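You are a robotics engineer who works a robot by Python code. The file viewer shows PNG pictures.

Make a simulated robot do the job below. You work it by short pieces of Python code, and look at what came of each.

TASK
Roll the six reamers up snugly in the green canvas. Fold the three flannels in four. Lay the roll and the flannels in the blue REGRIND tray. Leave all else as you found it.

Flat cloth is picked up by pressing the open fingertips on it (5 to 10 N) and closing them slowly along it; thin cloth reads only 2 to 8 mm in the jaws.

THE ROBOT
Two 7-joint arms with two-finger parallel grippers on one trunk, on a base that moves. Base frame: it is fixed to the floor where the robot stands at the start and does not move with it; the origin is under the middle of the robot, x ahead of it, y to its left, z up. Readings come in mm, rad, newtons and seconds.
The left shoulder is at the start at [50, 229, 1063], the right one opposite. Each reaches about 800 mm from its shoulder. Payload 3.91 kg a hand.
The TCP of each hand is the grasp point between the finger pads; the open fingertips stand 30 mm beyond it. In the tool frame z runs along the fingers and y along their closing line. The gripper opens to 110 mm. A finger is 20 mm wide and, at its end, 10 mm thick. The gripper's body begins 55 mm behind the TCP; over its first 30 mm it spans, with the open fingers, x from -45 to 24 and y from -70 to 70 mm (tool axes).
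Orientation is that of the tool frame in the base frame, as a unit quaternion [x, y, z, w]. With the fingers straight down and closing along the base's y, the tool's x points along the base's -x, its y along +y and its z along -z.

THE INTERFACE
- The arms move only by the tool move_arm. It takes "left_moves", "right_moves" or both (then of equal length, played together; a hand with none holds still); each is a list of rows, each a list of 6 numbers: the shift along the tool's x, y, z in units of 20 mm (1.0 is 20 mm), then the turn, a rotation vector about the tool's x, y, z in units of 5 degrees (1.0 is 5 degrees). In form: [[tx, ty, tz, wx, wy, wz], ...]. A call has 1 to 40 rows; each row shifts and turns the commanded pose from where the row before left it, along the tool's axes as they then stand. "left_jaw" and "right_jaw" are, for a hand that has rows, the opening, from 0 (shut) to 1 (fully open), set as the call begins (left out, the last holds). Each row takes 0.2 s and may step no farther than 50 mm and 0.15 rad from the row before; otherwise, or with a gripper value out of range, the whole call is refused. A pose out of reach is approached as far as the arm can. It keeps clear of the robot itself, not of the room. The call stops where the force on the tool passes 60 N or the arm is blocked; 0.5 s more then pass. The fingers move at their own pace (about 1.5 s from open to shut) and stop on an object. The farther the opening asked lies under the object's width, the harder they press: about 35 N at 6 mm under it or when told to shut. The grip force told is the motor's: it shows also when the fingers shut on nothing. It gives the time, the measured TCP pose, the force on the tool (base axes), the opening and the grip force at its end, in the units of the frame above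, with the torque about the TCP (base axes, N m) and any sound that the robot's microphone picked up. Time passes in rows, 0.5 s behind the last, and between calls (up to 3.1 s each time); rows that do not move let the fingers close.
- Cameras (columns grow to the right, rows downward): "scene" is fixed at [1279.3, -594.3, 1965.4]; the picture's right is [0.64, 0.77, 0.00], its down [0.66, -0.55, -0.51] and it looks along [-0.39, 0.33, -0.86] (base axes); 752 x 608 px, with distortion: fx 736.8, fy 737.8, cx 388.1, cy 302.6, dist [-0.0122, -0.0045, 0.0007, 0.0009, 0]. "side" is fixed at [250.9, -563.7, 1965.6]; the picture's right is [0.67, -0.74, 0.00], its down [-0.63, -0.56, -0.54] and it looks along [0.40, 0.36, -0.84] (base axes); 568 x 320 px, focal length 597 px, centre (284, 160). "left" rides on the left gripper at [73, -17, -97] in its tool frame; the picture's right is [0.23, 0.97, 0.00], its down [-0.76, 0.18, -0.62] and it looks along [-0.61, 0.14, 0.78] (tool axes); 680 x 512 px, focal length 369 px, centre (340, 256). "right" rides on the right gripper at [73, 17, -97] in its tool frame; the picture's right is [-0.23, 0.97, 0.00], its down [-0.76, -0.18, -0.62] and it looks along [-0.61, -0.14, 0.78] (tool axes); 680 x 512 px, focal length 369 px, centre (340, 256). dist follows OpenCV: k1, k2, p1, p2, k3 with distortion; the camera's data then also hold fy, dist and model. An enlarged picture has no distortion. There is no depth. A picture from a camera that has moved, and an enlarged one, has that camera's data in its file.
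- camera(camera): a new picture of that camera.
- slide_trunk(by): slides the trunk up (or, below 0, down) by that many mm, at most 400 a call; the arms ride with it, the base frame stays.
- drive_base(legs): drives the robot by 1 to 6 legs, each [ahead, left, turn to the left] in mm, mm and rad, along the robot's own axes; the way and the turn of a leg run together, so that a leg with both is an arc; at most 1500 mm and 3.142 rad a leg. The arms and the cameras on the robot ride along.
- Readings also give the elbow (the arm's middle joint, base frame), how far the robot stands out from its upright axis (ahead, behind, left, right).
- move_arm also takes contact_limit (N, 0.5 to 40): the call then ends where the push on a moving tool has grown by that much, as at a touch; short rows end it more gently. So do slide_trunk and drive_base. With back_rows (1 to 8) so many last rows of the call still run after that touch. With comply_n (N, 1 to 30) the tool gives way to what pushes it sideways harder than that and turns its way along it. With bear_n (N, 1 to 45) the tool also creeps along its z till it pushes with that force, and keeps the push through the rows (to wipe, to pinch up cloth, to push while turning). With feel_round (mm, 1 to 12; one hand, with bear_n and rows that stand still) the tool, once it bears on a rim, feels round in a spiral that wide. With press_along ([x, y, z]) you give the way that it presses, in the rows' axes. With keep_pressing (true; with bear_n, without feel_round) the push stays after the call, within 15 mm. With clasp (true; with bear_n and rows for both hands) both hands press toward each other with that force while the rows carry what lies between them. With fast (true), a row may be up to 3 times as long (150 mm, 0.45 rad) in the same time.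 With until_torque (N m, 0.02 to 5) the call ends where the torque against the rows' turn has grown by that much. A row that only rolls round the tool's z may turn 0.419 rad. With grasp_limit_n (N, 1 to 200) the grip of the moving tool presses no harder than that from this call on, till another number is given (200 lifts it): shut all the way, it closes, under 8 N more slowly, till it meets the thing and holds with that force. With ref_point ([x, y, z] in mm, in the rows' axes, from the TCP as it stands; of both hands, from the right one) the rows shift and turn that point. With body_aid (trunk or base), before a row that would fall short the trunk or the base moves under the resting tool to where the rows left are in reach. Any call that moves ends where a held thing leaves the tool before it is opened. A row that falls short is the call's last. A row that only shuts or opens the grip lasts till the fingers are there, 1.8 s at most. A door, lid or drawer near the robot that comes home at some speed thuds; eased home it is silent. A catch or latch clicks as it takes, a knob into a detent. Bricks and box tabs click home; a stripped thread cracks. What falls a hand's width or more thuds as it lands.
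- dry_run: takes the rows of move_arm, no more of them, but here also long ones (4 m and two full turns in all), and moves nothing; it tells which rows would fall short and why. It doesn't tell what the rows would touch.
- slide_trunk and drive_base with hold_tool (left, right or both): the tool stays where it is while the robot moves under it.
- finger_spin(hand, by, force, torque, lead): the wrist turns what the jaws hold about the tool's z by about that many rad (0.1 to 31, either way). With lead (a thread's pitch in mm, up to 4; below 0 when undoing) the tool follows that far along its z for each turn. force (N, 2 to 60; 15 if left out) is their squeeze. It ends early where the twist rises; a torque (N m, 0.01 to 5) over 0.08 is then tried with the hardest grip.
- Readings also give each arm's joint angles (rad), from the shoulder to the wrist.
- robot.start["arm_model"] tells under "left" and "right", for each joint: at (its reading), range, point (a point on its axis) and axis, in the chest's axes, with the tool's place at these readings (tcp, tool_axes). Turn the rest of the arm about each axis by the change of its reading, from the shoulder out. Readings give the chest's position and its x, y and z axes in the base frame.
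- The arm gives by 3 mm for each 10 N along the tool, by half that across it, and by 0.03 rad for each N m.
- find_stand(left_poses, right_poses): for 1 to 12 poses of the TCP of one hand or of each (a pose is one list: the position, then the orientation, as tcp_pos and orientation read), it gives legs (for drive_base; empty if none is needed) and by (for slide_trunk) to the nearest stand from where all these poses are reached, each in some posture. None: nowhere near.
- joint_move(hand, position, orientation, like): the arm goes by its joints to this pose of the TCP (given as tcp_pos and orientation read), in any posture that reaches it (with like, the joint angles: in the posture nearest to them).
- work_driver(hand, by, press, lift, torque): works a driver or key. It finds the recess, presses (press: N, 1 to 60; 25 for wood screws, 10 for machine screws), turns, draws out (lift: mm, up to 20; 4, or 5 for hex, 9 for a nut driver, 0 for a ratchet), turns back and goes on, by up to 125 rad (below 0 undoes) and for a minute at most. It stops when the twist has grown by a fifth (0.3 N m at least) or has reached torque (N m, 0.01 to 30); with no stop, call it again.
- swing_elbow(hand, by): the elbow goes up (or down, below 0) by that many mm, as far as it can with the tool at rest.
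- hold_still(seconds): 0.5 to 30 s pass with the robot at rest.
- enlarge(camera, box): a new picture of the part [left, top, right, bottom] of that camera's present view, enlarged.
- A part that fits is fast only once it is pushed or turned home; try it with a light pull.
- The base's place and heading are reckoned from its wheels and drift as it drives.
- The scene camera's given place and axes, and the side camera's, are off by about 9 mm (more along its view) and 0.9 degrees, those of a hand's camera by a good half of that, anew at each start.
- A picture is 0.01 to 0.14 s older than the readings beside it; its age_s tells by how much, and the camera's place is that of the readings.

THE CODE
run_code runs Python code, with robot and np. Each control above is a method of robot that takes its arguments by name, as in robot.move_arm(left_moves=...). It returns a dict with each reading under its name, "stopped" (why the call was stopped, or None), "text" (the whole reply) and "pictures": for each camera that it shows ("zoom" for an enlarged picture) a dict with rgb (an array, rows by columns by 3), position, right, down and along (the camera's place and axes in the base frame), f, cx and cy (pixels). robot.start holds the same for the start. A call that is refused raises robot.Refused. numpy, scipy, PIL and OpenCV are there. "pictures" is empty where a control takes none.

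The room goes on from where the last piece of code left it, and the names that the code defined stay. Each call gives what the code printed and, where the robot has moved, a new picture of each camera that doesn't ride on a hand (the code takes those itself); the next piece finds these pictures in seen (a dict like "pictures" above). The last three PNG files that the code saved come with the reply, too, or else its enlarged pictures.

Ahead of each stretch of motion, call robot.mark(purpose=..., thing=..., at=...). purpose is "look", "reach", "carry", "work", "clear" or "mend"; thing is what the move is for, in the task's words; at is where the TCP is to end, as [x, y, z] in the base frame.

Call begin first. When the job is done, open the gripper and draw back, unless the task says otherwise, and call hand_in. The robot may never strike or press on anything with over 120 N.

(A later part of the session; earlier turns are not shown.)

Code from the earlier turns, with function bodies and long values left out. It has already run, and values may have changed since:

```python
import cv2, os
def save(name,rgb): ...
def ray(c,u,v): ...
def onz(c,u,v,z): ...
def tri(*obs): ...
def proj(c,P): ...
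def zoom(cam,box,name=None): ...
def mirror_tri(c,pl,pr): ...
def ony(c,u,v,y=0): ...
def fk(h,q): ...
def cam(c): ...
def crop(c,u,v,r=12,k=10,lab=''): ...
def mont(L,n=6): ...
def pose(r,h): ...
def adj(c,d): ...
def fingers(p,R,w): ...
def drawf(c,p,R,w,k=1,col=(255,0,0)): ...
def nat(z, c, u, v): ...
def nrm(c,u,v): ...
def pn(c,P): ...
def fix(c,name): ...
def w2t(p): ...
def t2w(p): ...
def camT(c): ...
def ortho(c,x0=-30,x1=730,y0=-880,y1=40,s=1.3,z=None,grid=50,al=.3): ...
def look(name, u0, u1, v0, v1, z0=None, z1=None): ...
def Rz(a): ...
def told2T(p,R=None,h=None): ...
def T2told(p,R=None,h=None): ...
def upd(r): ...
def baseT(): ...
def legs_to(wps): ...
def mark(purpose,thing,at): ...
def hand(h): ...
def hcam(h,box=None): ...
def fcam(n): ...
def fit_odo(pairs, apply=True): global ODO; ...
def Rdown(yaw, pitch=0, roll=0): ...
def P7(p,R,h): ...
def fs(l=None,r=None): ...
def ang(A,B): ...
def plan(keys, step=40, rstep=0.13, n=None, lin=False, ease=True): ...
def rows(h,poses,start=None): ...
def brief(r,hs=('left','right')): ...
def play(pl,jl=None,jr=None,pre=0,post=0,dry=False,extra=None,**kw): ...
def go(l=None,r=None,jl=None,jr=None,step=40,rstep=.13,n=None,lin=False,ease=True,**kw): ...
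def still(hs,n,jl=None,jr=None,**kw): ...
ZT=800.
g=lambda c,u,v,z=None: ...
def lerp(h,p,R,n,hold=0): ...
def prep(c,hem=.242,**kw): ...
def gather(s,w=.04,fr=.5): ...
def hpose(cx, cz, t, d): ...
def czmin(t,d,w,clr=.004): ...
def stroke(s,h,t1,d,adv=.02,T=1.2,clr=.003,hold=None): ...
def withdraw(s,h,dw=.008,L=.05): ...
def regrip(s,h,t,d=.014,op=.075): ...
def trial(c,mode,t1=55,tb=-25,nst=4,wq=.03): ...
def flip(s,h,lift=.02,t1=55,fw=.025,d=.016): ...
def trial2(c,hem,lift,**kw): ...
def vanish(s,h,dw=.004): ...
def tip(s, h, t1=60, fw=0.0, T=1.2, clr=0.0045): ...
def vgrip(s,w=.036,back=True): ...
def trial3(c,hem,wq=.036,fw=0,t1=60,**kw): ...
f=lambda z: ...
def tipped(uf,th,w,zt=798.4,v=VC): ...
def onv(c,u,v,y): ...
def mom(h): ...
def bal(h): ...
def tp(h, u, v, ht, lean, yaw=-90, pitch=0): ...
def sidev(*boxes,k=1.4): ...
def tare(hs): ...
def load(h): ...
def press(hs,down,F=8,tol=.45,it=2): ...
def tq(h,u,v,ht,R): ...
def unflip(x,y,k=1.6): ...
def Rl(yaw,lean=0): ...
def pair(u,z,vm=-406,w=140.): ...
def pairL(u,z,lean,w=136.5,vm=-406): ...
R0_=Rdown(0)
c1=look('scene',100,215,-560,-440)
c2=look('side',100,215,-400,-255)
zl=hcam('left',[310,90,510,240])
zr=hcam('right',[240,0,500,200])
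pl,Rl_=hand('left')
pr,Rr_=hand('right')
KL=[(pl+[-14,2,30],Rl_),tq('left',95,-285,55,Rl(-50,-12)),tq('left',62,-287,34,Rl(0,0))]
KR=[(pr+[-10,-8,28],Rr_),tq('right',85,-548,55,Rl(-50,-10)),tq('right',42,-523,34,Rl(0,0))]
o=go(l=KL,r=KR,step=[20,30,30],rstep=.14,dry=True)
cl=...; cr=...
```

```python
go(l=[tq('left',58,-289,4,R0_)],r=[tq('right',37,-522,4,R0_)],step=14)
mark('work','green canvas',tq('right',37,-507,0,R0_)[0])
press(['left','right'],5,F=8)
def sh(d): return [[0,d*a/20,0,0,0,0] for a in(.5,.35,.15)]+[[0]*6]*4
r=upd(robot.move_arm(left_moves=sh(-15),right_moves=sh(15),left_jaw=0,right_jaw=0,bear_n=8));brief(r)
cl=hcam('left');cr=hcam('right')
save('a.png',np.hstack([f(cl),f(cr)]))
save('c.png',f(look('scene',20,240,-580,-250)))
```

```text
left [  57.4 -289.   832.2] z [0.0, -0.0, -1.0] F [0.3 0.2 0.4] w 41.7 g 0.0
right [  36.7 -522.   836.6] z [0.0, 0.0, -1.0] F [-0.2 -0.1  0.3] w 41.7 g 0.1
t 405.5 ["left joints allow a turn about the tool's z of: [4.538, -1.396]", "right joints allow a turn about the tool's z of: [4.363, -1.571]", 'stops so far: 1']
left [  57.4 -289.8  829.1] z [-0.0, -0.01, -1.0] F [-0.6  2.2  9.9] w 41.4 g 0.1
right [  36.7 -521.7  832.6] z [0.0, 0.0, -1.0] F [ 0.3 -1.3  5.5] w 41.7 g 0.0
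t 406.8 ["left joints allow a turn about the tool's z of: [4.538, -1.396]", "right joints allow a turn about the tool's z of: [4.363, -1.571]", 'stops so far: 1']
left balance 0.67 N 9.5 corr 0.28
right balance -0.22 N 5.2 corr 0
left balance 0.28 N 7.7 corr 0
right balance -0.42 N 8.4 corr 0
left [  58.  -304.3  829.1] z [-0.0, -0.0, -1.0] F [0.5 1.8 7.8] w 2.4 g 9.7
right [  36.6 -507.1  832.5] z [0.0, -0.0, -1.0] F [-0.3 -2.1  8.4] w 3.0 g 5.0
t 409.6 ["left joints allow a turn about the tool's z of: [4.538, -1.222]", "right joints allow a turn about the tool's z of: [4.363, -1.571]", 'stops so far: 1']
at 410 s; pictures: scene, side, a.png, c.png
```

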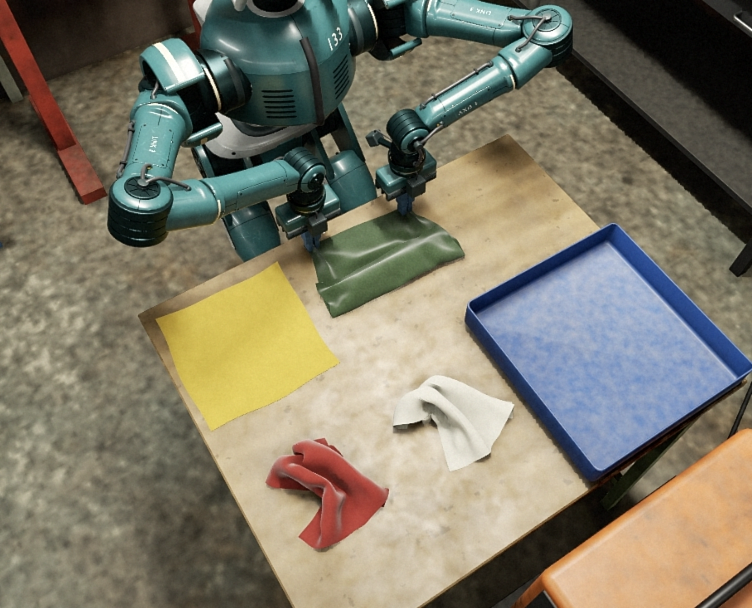

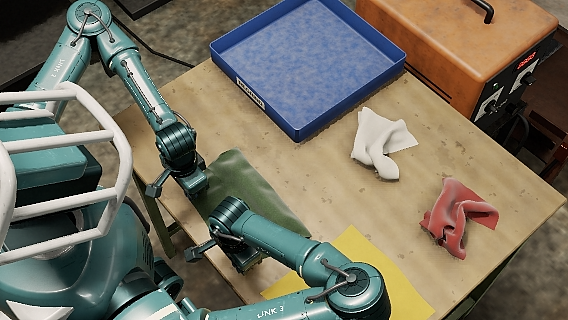

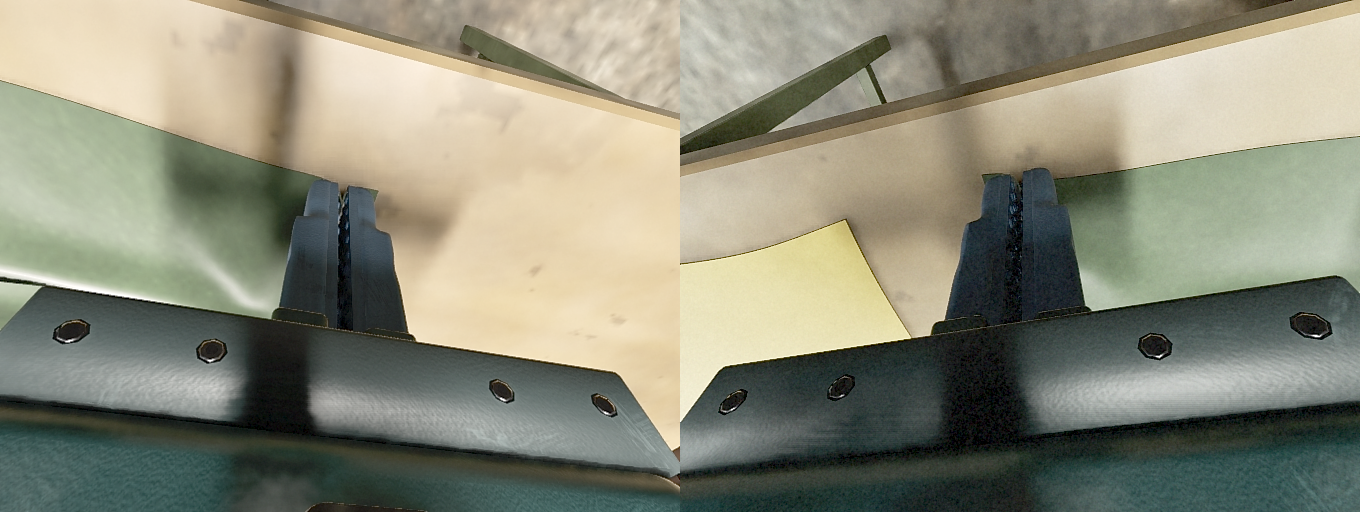

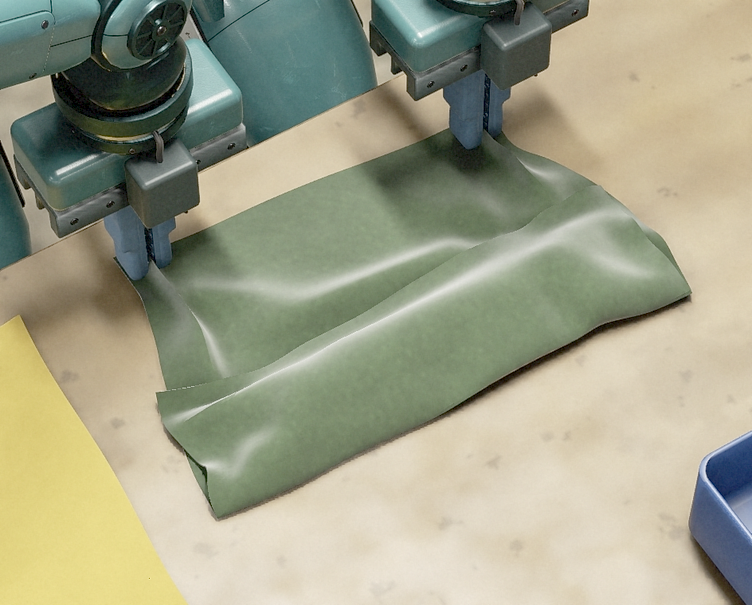

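```python
KL=[tq('left',60,-304,25,Rl(0,4)),tq('left',80,-304,68,Rl(0,14)),tq('left',128,-303,95,Rl(0,28)),tq('left',176,-303,85,Rl(0,40)),tq('left',207,-303,54,Rl(0,50))]
KR=[tq('right',44,-507,25,Rl(0,4)),tq('right',76,-507,68,Rl(0,14)),tq('right',128,-508,95,Rl(0,28)),tq('right',176,-508,85,Rl(0,40)),tq('right',207,-508,54,Rl(0,50))]
o=go(l=KL,r=KR,step=16,dry=True)
if 'every row' in o['text']:
    mark('work','green canvas',KR[-1][0])
    go(l=KL,r=KR,step=16,pre=1)
    cl=hcam('left');cr=hcam('right')
    save('a.png',np.hstack([f(cl),f(cr)]))
    save('b.png',f(look('side',90,260,-580,-250)))
    save('c.png',f(look('scene',90,260,-580,-250)))
```

```text
19 rows: every row is in reach
left [ 229.5 -302.7  869. ] z [-0.76, 0.0, -0.64] F [-0.2 -0.1  0.4] w 2.1 g 8.8
right [ 230.4 -507.8  873.4] z [-0.77, 0.0, -0.64] F [-0.8 -0.3  0.1] w 2.1 g 34.6
t 414.1 ["left joints allow a turn about the tool's z of: [3.491, -2.443]", "right joints allow a turn about the tool's z of: [5.585, -0.349]", 'stops so far: 1']
at 416 s; pictures: scene, side, a.png, b.png, c.png
```

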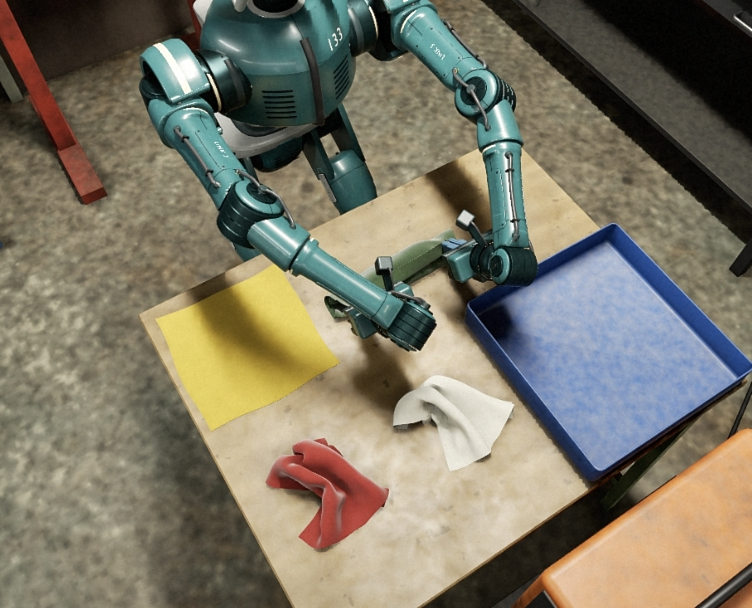

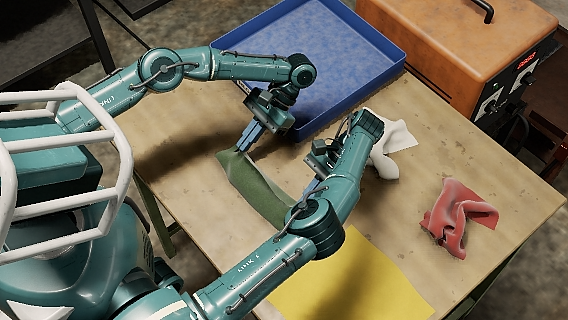

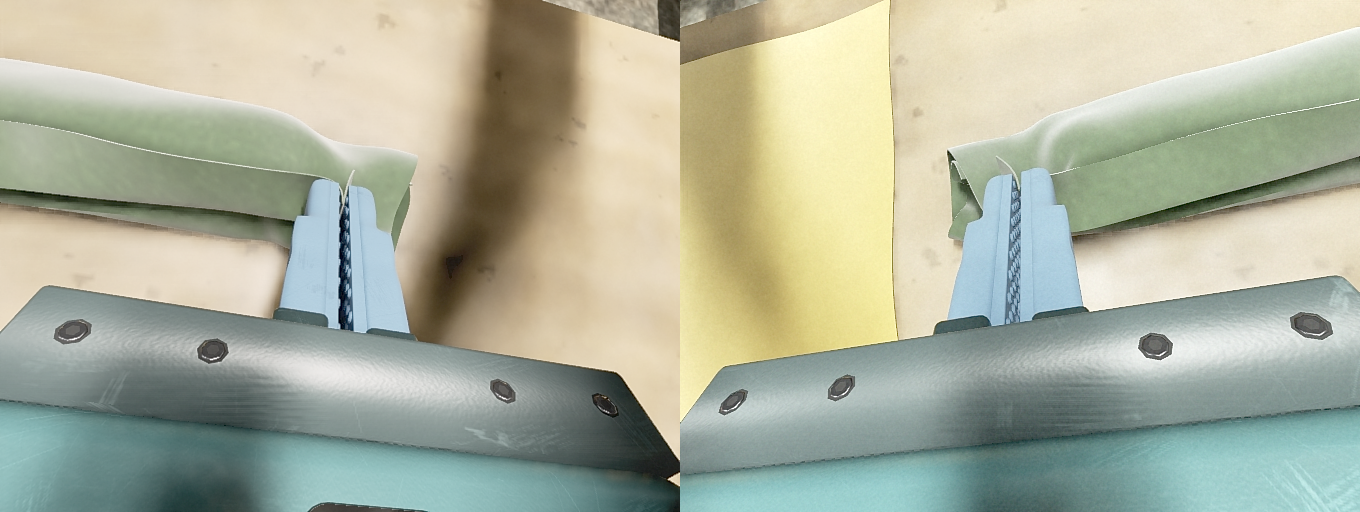

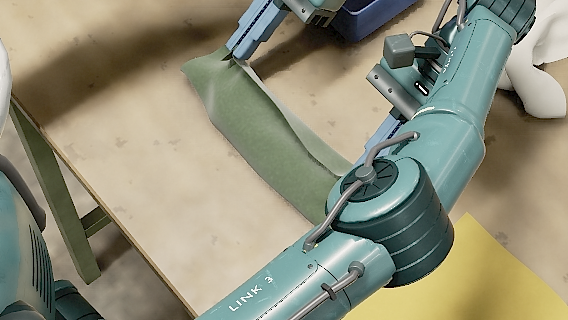

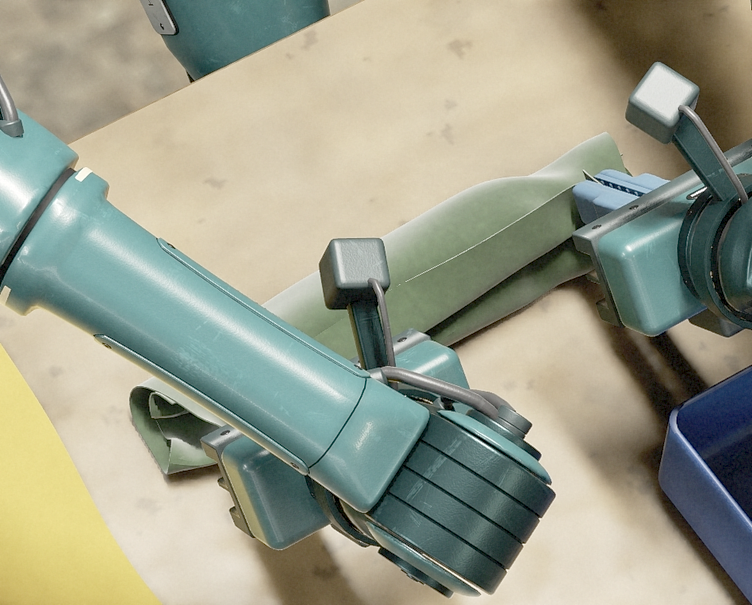

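```python
c2=look('side',90,260,-580,-250);c1=look('scene',90,260,-580,-250)
cl=hcam('left');cr=hcam('right')
L=[f({'rgb':ortho(c,100,250,-580,-240,2.6,z,10,.12)}) for c,z in((c2,ZT+10),(c1,ZT+10),(cl,ZT+9),(cr,ZT+13))]
save('a.png',np.hstack([np.vstack(L[:2]),np.vstack(L[2:])]))
print(cl['position'],cr['position'])
```

```text
[ 256.6 -320.   988.2] [ 259.9 -491.9  986.6]
at 420 s; pictures: a.png
```

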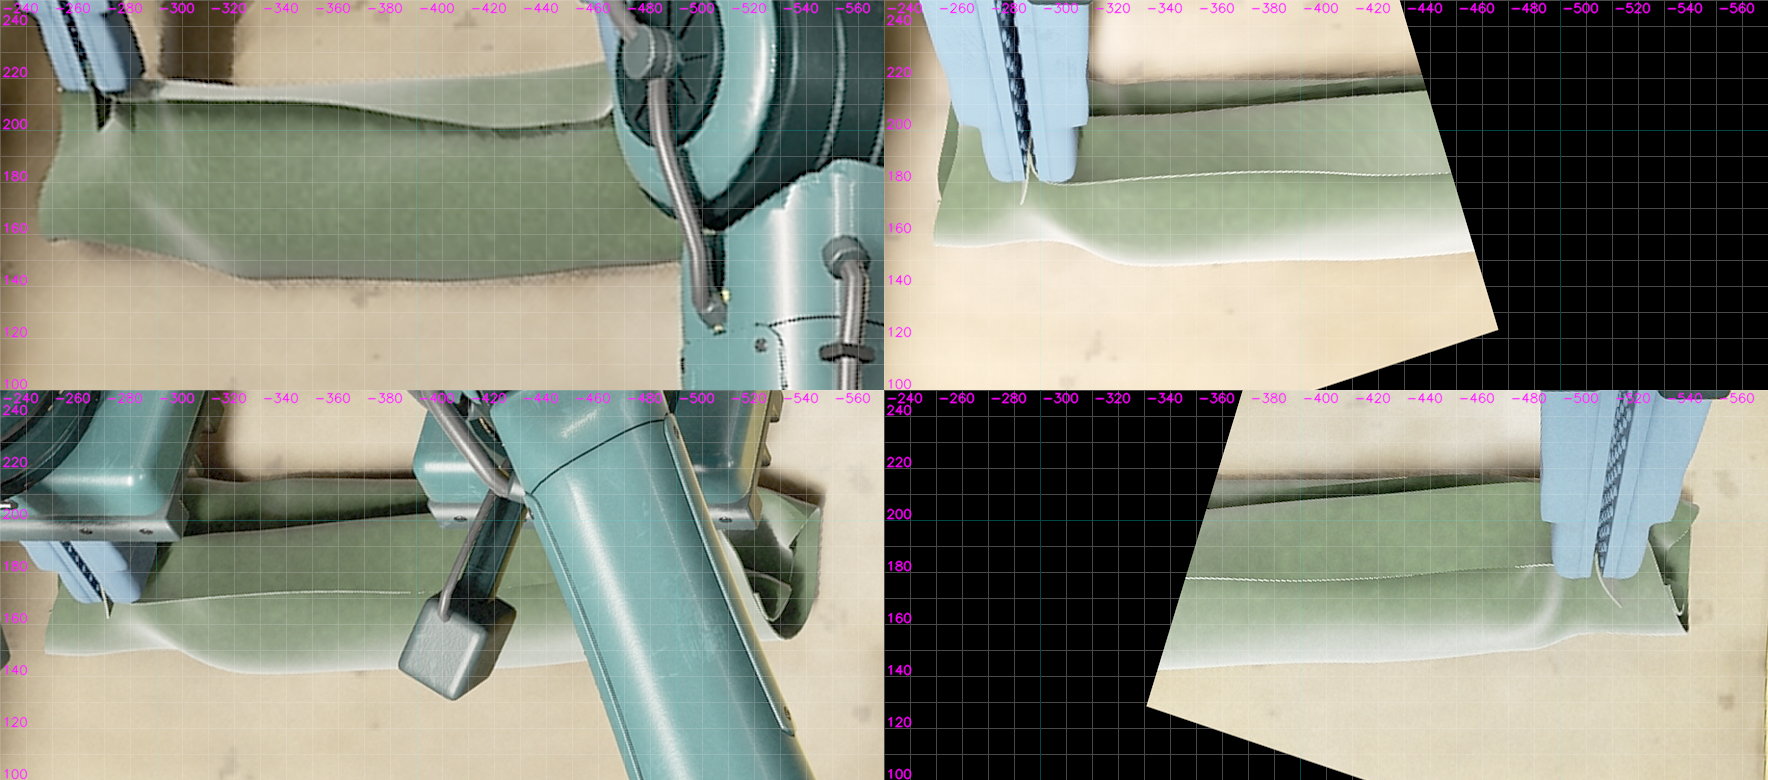

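```python
KL=[tq('left',216,-303,40,Rl(0,48))];KR=[tq('right',217,-508,40,Rl(0,48))]
mark('work','green canvas',KR[-1][0])
go(l=KL,r=KR,step=8,jl=0,jr=0)
mark('clear','green canvas',tq('right',215,-508,62,Rl(0,25))[0])
pl,Rl_=hand('left');pr,Rr_=hand('right')
play({'left':lerp('left',pl+[4,0,0],Rl_,2,1),'right':lerp('right',pr+[4,0,0],Rr_,2,1)},jl=22,jr=22)
go(l=[tq('left',230,-303,52,Rl(0,40)),tq('left',222,-303,72,Rl(0,22))],r=[tq('right',230,-508,52,Rl(0,40)),tq('right',222,-508,72,Rl(0,22))],step=16)
c2=look('side',90,260,-580,-250);c1=look('scene',90,260,-580,-250)
cl=hcam('left');cr=hcam('right')
L=[f({'rgb':ortho(c,100,270,-580,-240,2.6,z,10,.12)}) for c,z in((c2,ZT+10),(c1,ZT+10),(cl,ZT+9),(cr,ZT+13))]
save('a.png',np.hstack([np.vstack(L[:2]),np.vstack(L[2:])]))
save('b.png',np.hstack([f(cl),f(cr)]));save('c.png',f(c1))
```

```text
left [ 238.  -303.4  858.5] z [-0.75, -0.0, -0.67] F [0.  0.  0.3] w 2.1 g 9.9
right [ 239.3 -508.8  861.3] z [-0.74, -0.0, -0.67] F [-0.9 -0.2 -0.1] w 2.1 g 34.8
t 421.5 ["left joints allow a turn about the tool's z of: [3.491, -2.618]", "right joints allow a turn about the tool's z of: [5.585, -0.349]", 'stops so far: 1']
left [ 242.7 -303.2  858.2] z [-0.75, 0.0, -0.67] F [0.5 0.4 0.6] w 22.2 g 0.0
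right [ 243.3 -508.5  861.4] z [-0.74, -0.0, -0.67] F [-0.4 -0.4 -0.3] w 21.9 g 0.0
t 422.6 ["left joints allow a turn about the tool's z of: [3.316, -2.618]", "right joints allow a turn about the tool's z of: [5.76, -0.349]", 'stops so far: 1']
left [ 233.5 -303.2  898.9] z [-0.37, -0.01, -0.93] F [ 0.2 -0.1  0.6] w 22.2 g 0.1
right [ 233.3 -507.7  902.9] z [-0.38, 0.0, -0.93] F [-0.3 -0.3  0. ] w 21.9 g 0.2
t 424.2 ["left joints allow a turn about the tool's z of: [3.84, -2.443]", "right joints allow a turn about the tool's z of: [5.585, -0.698]", 'stops so far: 1']
at 425 s; pictures: scene, side, a.png, b.png, c.png
```

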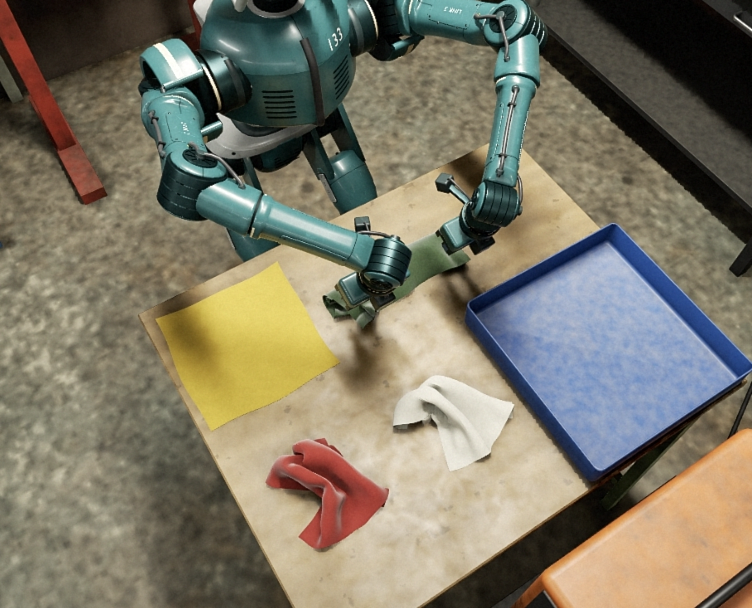

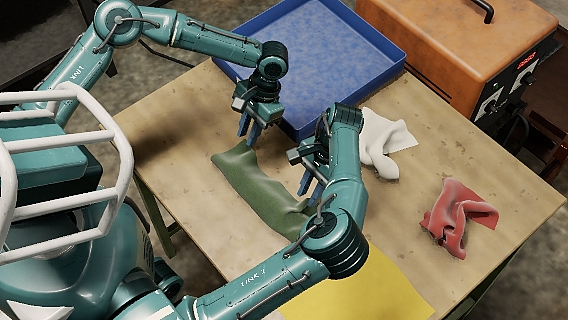

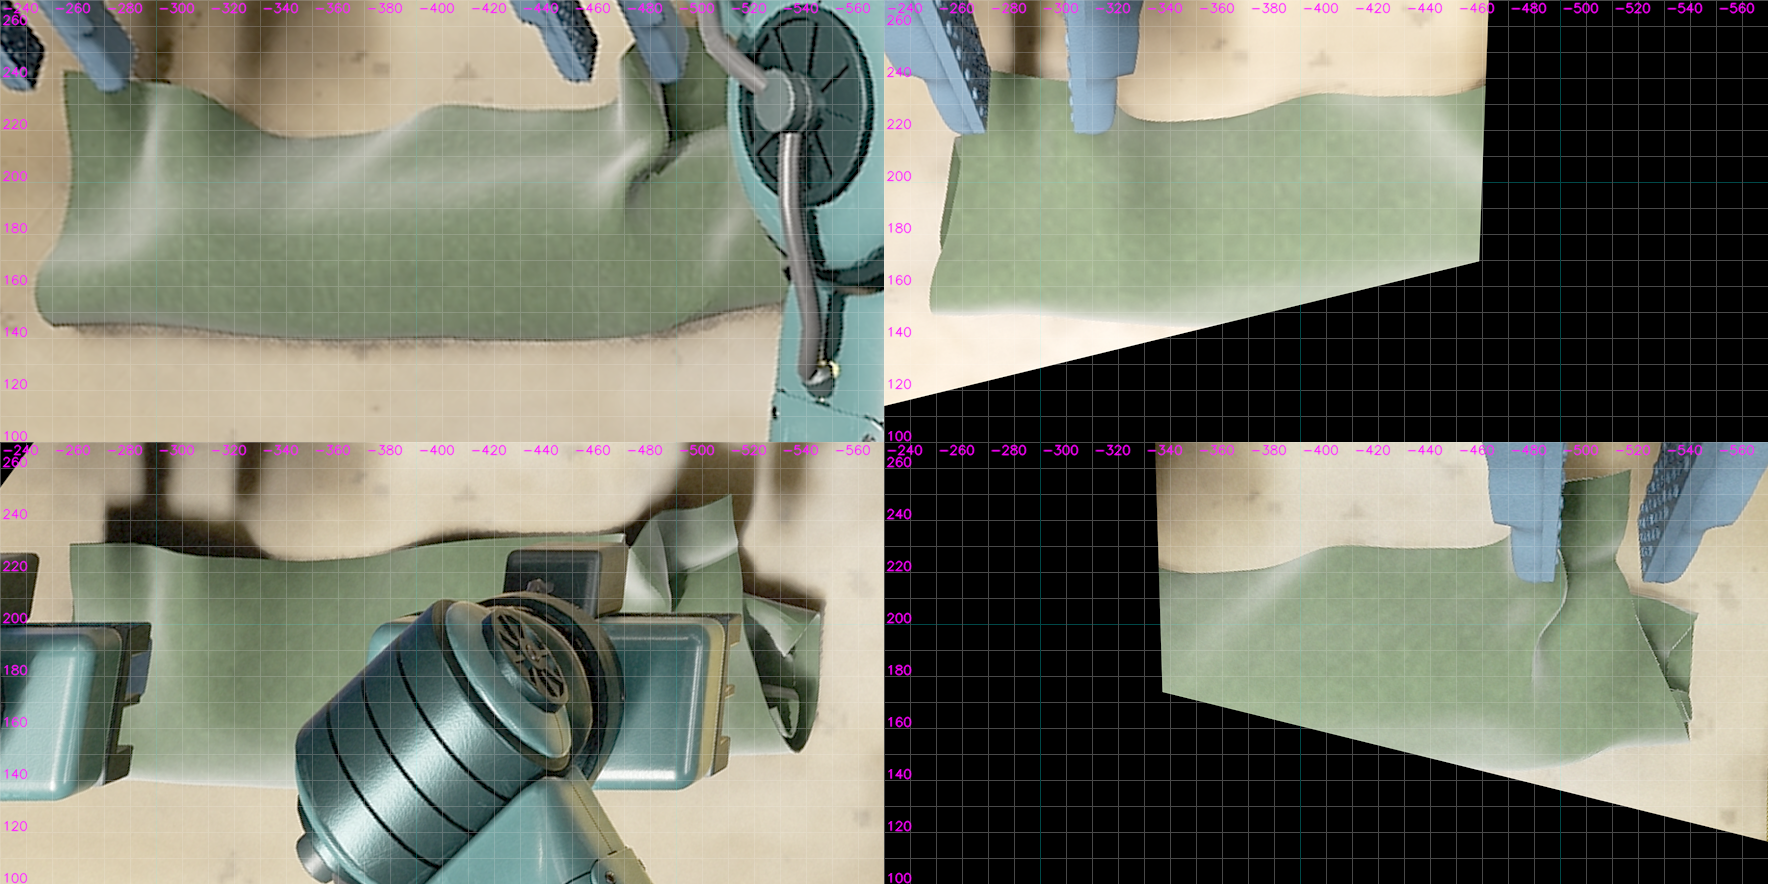

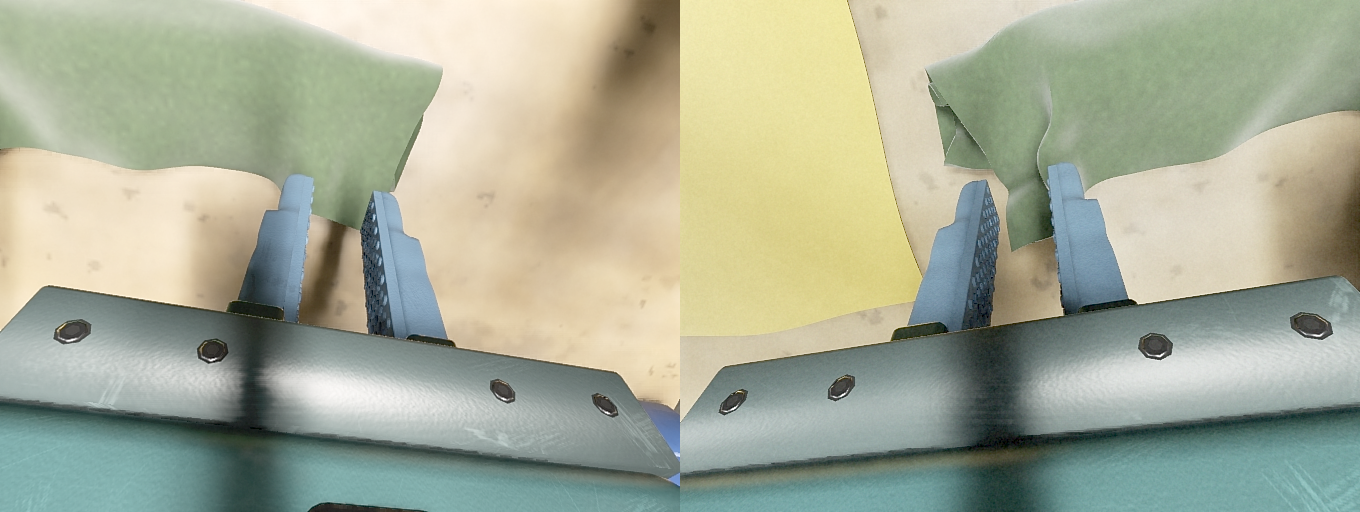

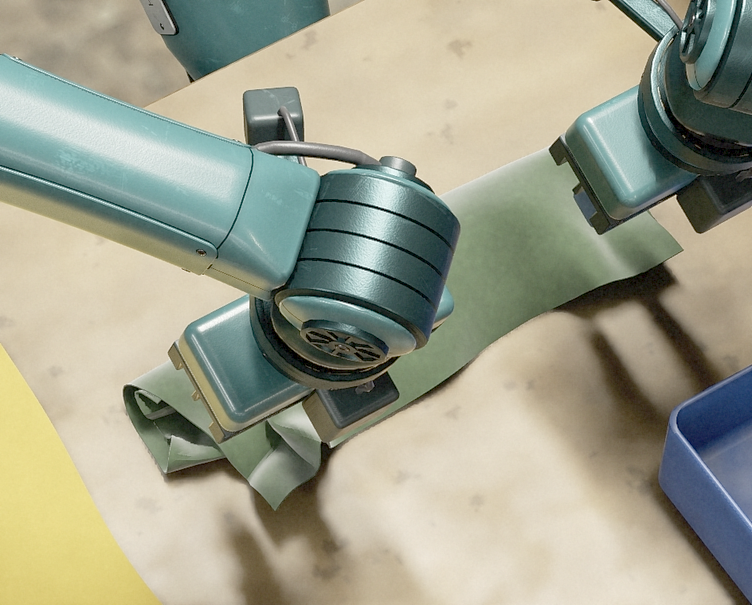

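```python
KL=[tq('left',208,-288,70,Rl(-45,10)),tp('left',192,-272,48,0)]
KR=[tq('right',204,-524,70,Rl(-45,10)),tp('right',181,-539,48,0)]
o=go(l=KL,r=KR,step=20,rstep=.14,dry=True)
if 'every row' in o['text']:
    mark('reach','roll',KR[-1][0])
    go(l=KL,r=KR,jl=108,jr=84,step=20,rstep=.14)
    c2=look('side',90,260,-580,-250);c1=look('scene',90,260,-580,-250)
    cl=hcam('left');cr=hcam('right')
    L=[f({'rgb':ortho(c,100,270,-580,-240,2.6,z,10,.12)}) for c,z in((c2,ZT+10),(c1,ZT+10),(cl,ZT+9),(cr,ZT+13))]
    save('a.png',np.hstack([np.vstack(L[:2]),np.vstack(L[2:])]))
    save('b.png',np.hstack([f(cl),f(cr)]));save('c.png',f(c1))
```

```text
14 rows: every row is in reach
left [ 191.  -272.4  876.2] z [-0.01, 0.0, -1.0] F [ 0.4 -0.1  0.3] w 108.0 g 0.1
right [ 180.7 -539.7  880.3] z [-0.0, 0.0, -1.0] F [-0.1 -0.1  0.1] w 83.7 g 0.0
t 427.9 ["left joints allow a turn about the tool's z of: [2.618, -3.665]", "right joints allow a turn about the tool's z of: [3.491, -2.618]", 'stops so far: 1']
at 428 s; pictures: scene, side, a.png, b.png, c.png
```

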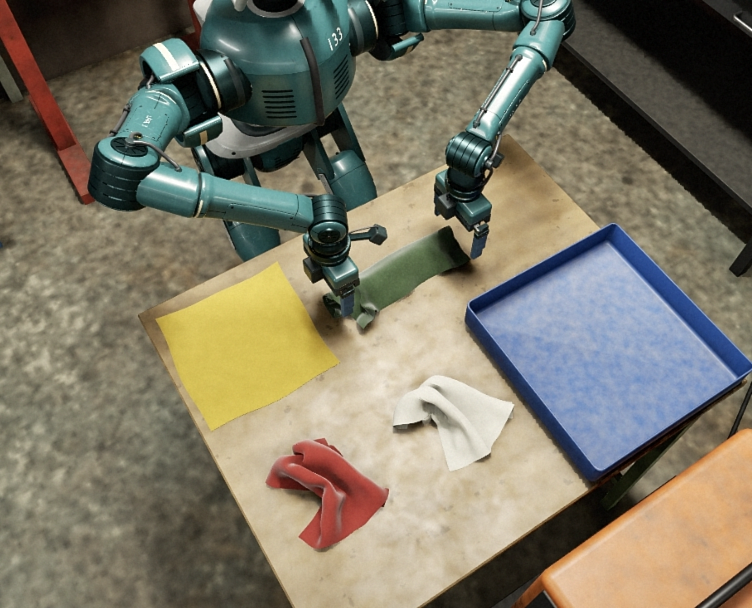

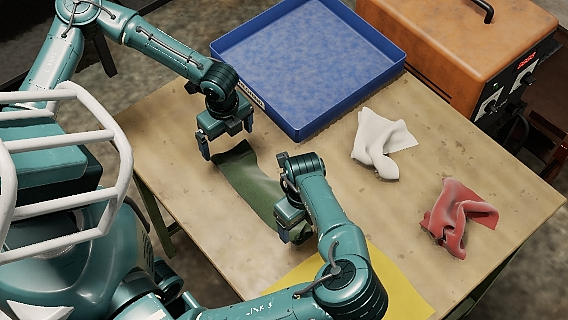

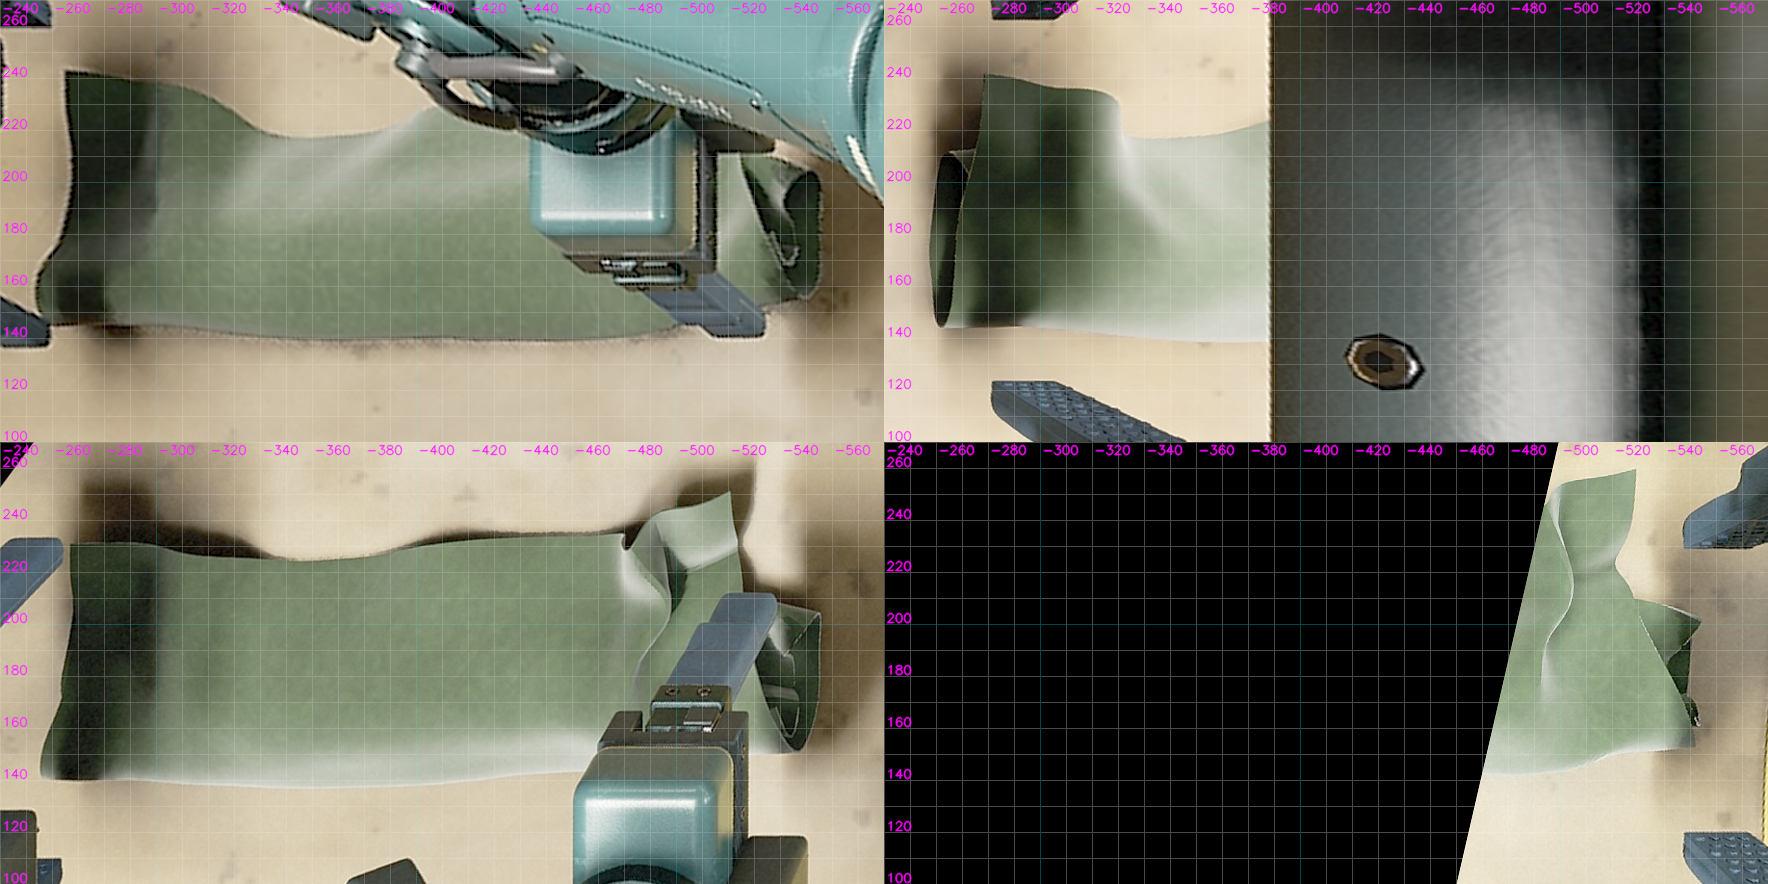

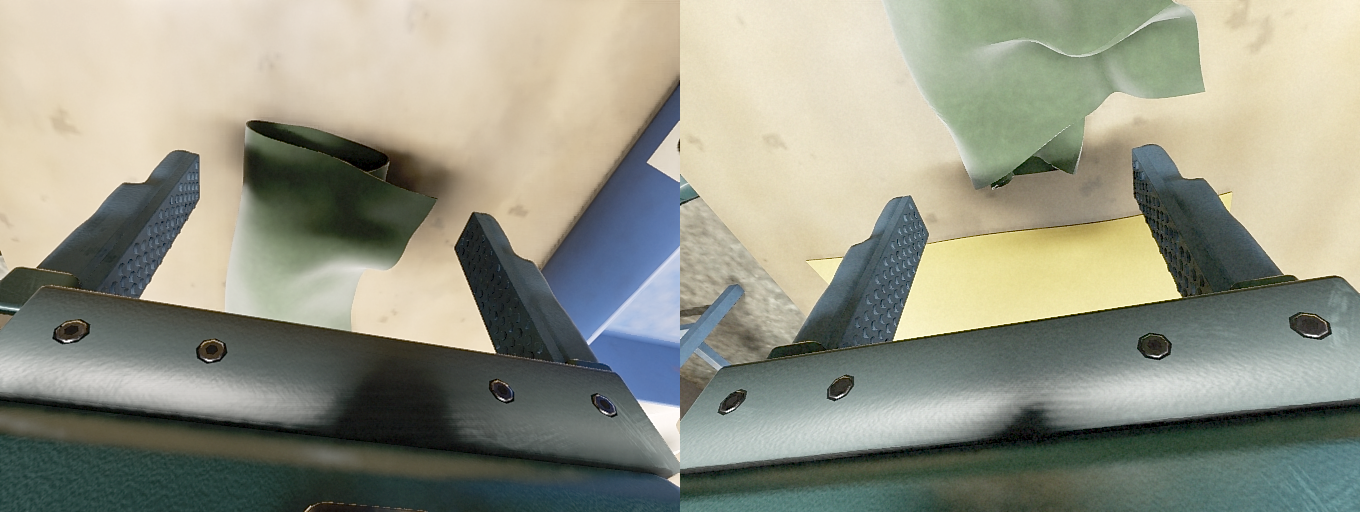

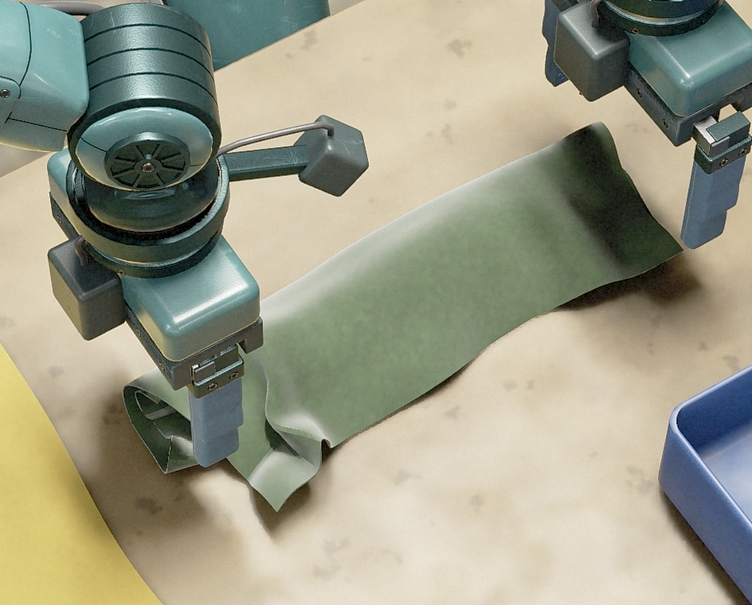

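```python
go(l=[tp('left',190,-272,1,0)],r=[tp('right',180,-538,1,0)],step=14)
mark('work','roll',tp('right',180,-530,0,0)[0])
# tool x = +v, tool y = +u
Lm=[[0,-6/20,.05,0,0,0],[0,-5/20,0,0,0,0],[0]*6,[-3/20,0,0,0,0,0],[-3/20,0,0,0,0,0],[-2/20,0,0,0,0,0]]+[[0]*6]*4
Rm=[[0,0,.05,0,0,0],[3/20,0,0,0,0,0],[3/20,0,0,0,0,0],[2/20,0,0,0,0,0]]+[[0]*6]*6
r=upd(robot.move_arm(left_moves=Lm,right_moves=Rm,left_jaw=0,right_jaw=0,bear_n=2.5));brief(r)
c2=look('side',90,260,-580,-250);c1=look('scene',90,260,-580,-250)
cl=hcam('left');cr=hcam('right')
save('a.png',f(c2));save('b.png',np.hstack([f(cl),f(cr)]));save('c.png',f(c1))
```

```text
left [ 189.4 -271.3  830. ] z [-0.0, 0.0, -1.0] F [0.5 0.1 0.6] w 108.0 g 0.0
right [ 180.  -538.3  832.9] z [0.0, -0.0, -1.0] F [-0.1 -0.2  0.3] w 83.7 g 0.1
t 429.2 ["left joints allow a turn about the tool's z of: [2.618, -3.491]", "right joints allow a turn about the tool's z of: [3.491, -2.618]", 'stops so far: 1']
left [ 178.9 -279.9  827.5] z [-0.0, -0.0, -1.0] F [0.2 0.  3.5] w 3.9 g 13.7
right [ 179.8 -530.   831.6] z [0.01, -0.0, -1.0] F [0.6 0.7 3.3] w 10.2 g 33.0
t 431.5 ["left joints allow a turn about the tool's z of: [2.618, -3.491]", "right joints allow a turn about the tool's z of: [3.491, -2.618]", 'stops so far: 1']
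at 433 s; pictures: scene, side, a.png, b.png, c.png
```

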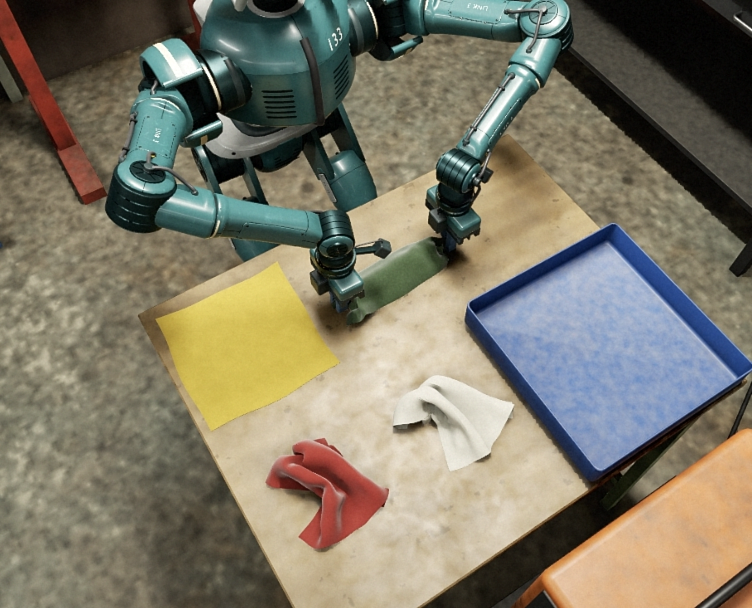

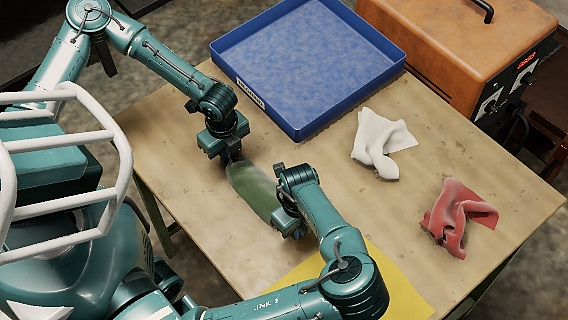

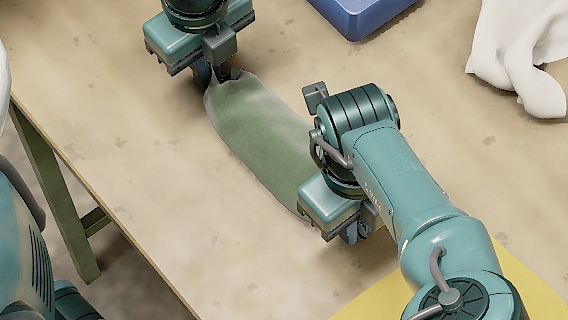

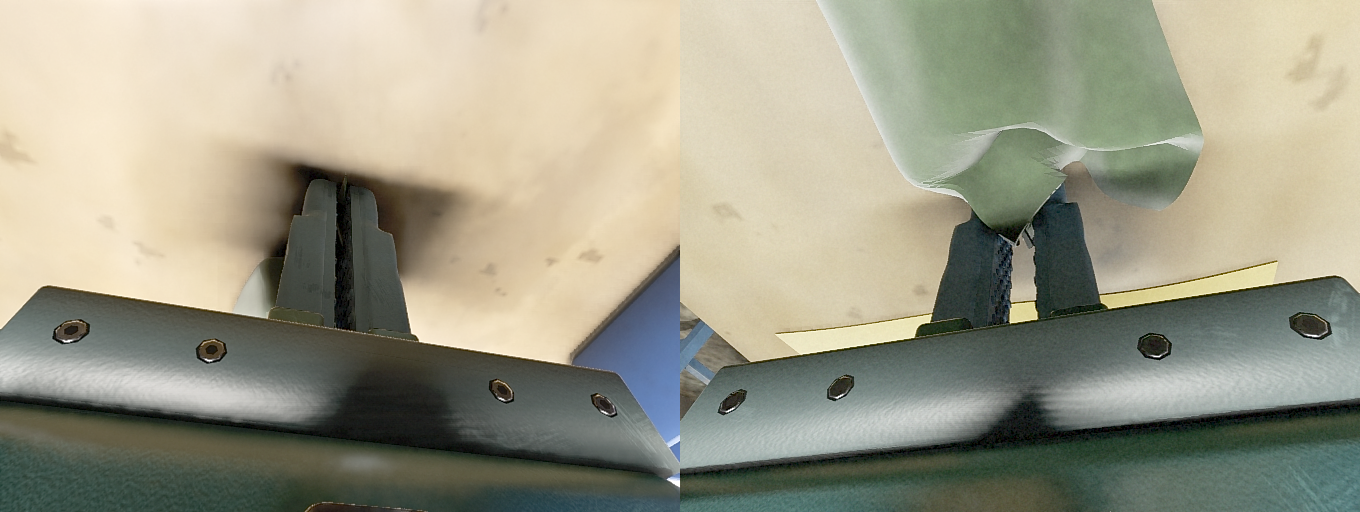

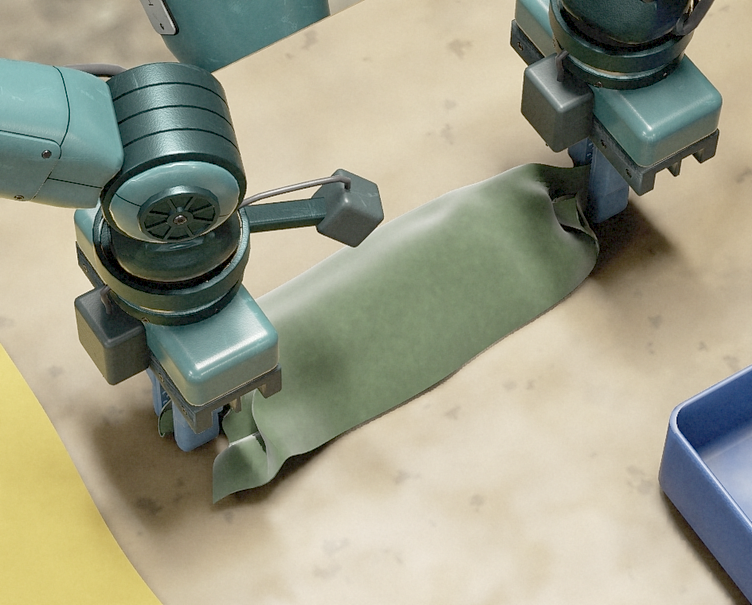

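```python
c1=look('scene',140,230,-335,-255);c2=look('side',140,230,-335,-255);c3=look('scene',140,230,-565,-485)
zl=hcam('left',[270,150,420,300])
save('a.png',np.hstack([f(c1),cv2.resize(f(c2),(1079,608))]))
save('b.png',np.hstack([cv2.resize(f(zl),(608,608)),f(c3)]))
r=robot.camera(camera='left');print({k:v for k,v in r.items() if 'grip' in k})
```

```text
Traceback (most recent call last):
  File "code177", line 3, in <module>
    save('a.png',np.hstack([f(c1),cv2.resize(f(c2),(1079,608))]))
                 ~~~~~~~~~^^^^^^^^^^^^^^^^^^^^^^^^^^^^^^^^^^^^^^
ValueError: all the input array dimensions except for the concatenation axis must match exactly, but along dimension 0, the array at index 0 has size 605 and the array at index 1 has size 608
at 433 s; pictures: 829_zoom.png, 830_zoom.png, 831_zoom.png
```

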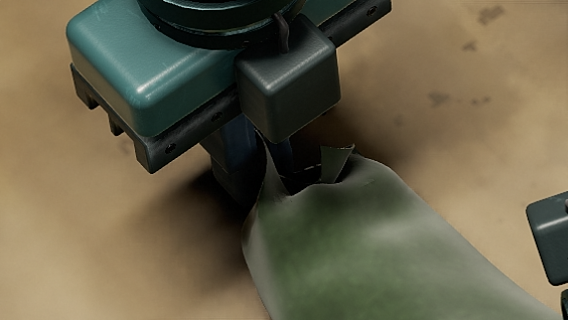

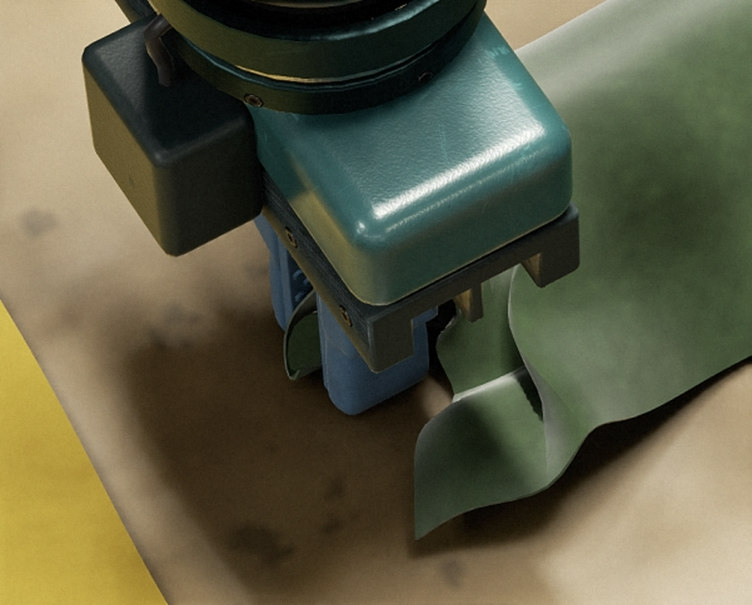

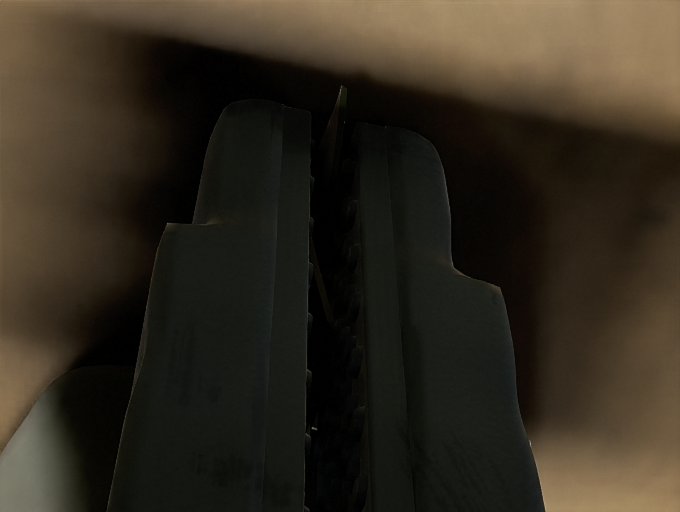

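```python
def hs(*ims,H=600): return np.hstack([cv2.resize(np.ascontiguousarray(i).astype(np.uint8),(int(i.shape[1]*H/i.shape[0]),H),interpolation=cv2.INTER_CUBIC) for i in ims])
def gam(c,g=.45): return (255*(c['rgb']/255.)**g)
save('a.png',hs(gam(c1),gam(c2)));save('b.png',hs(gam(zl,.35)))
r=robot.camera(camera='left');print({k:v for k,v in r.items() if 'grip' in k})
```

```text
{}
at 433 s; pictures: a.png, b.png
```

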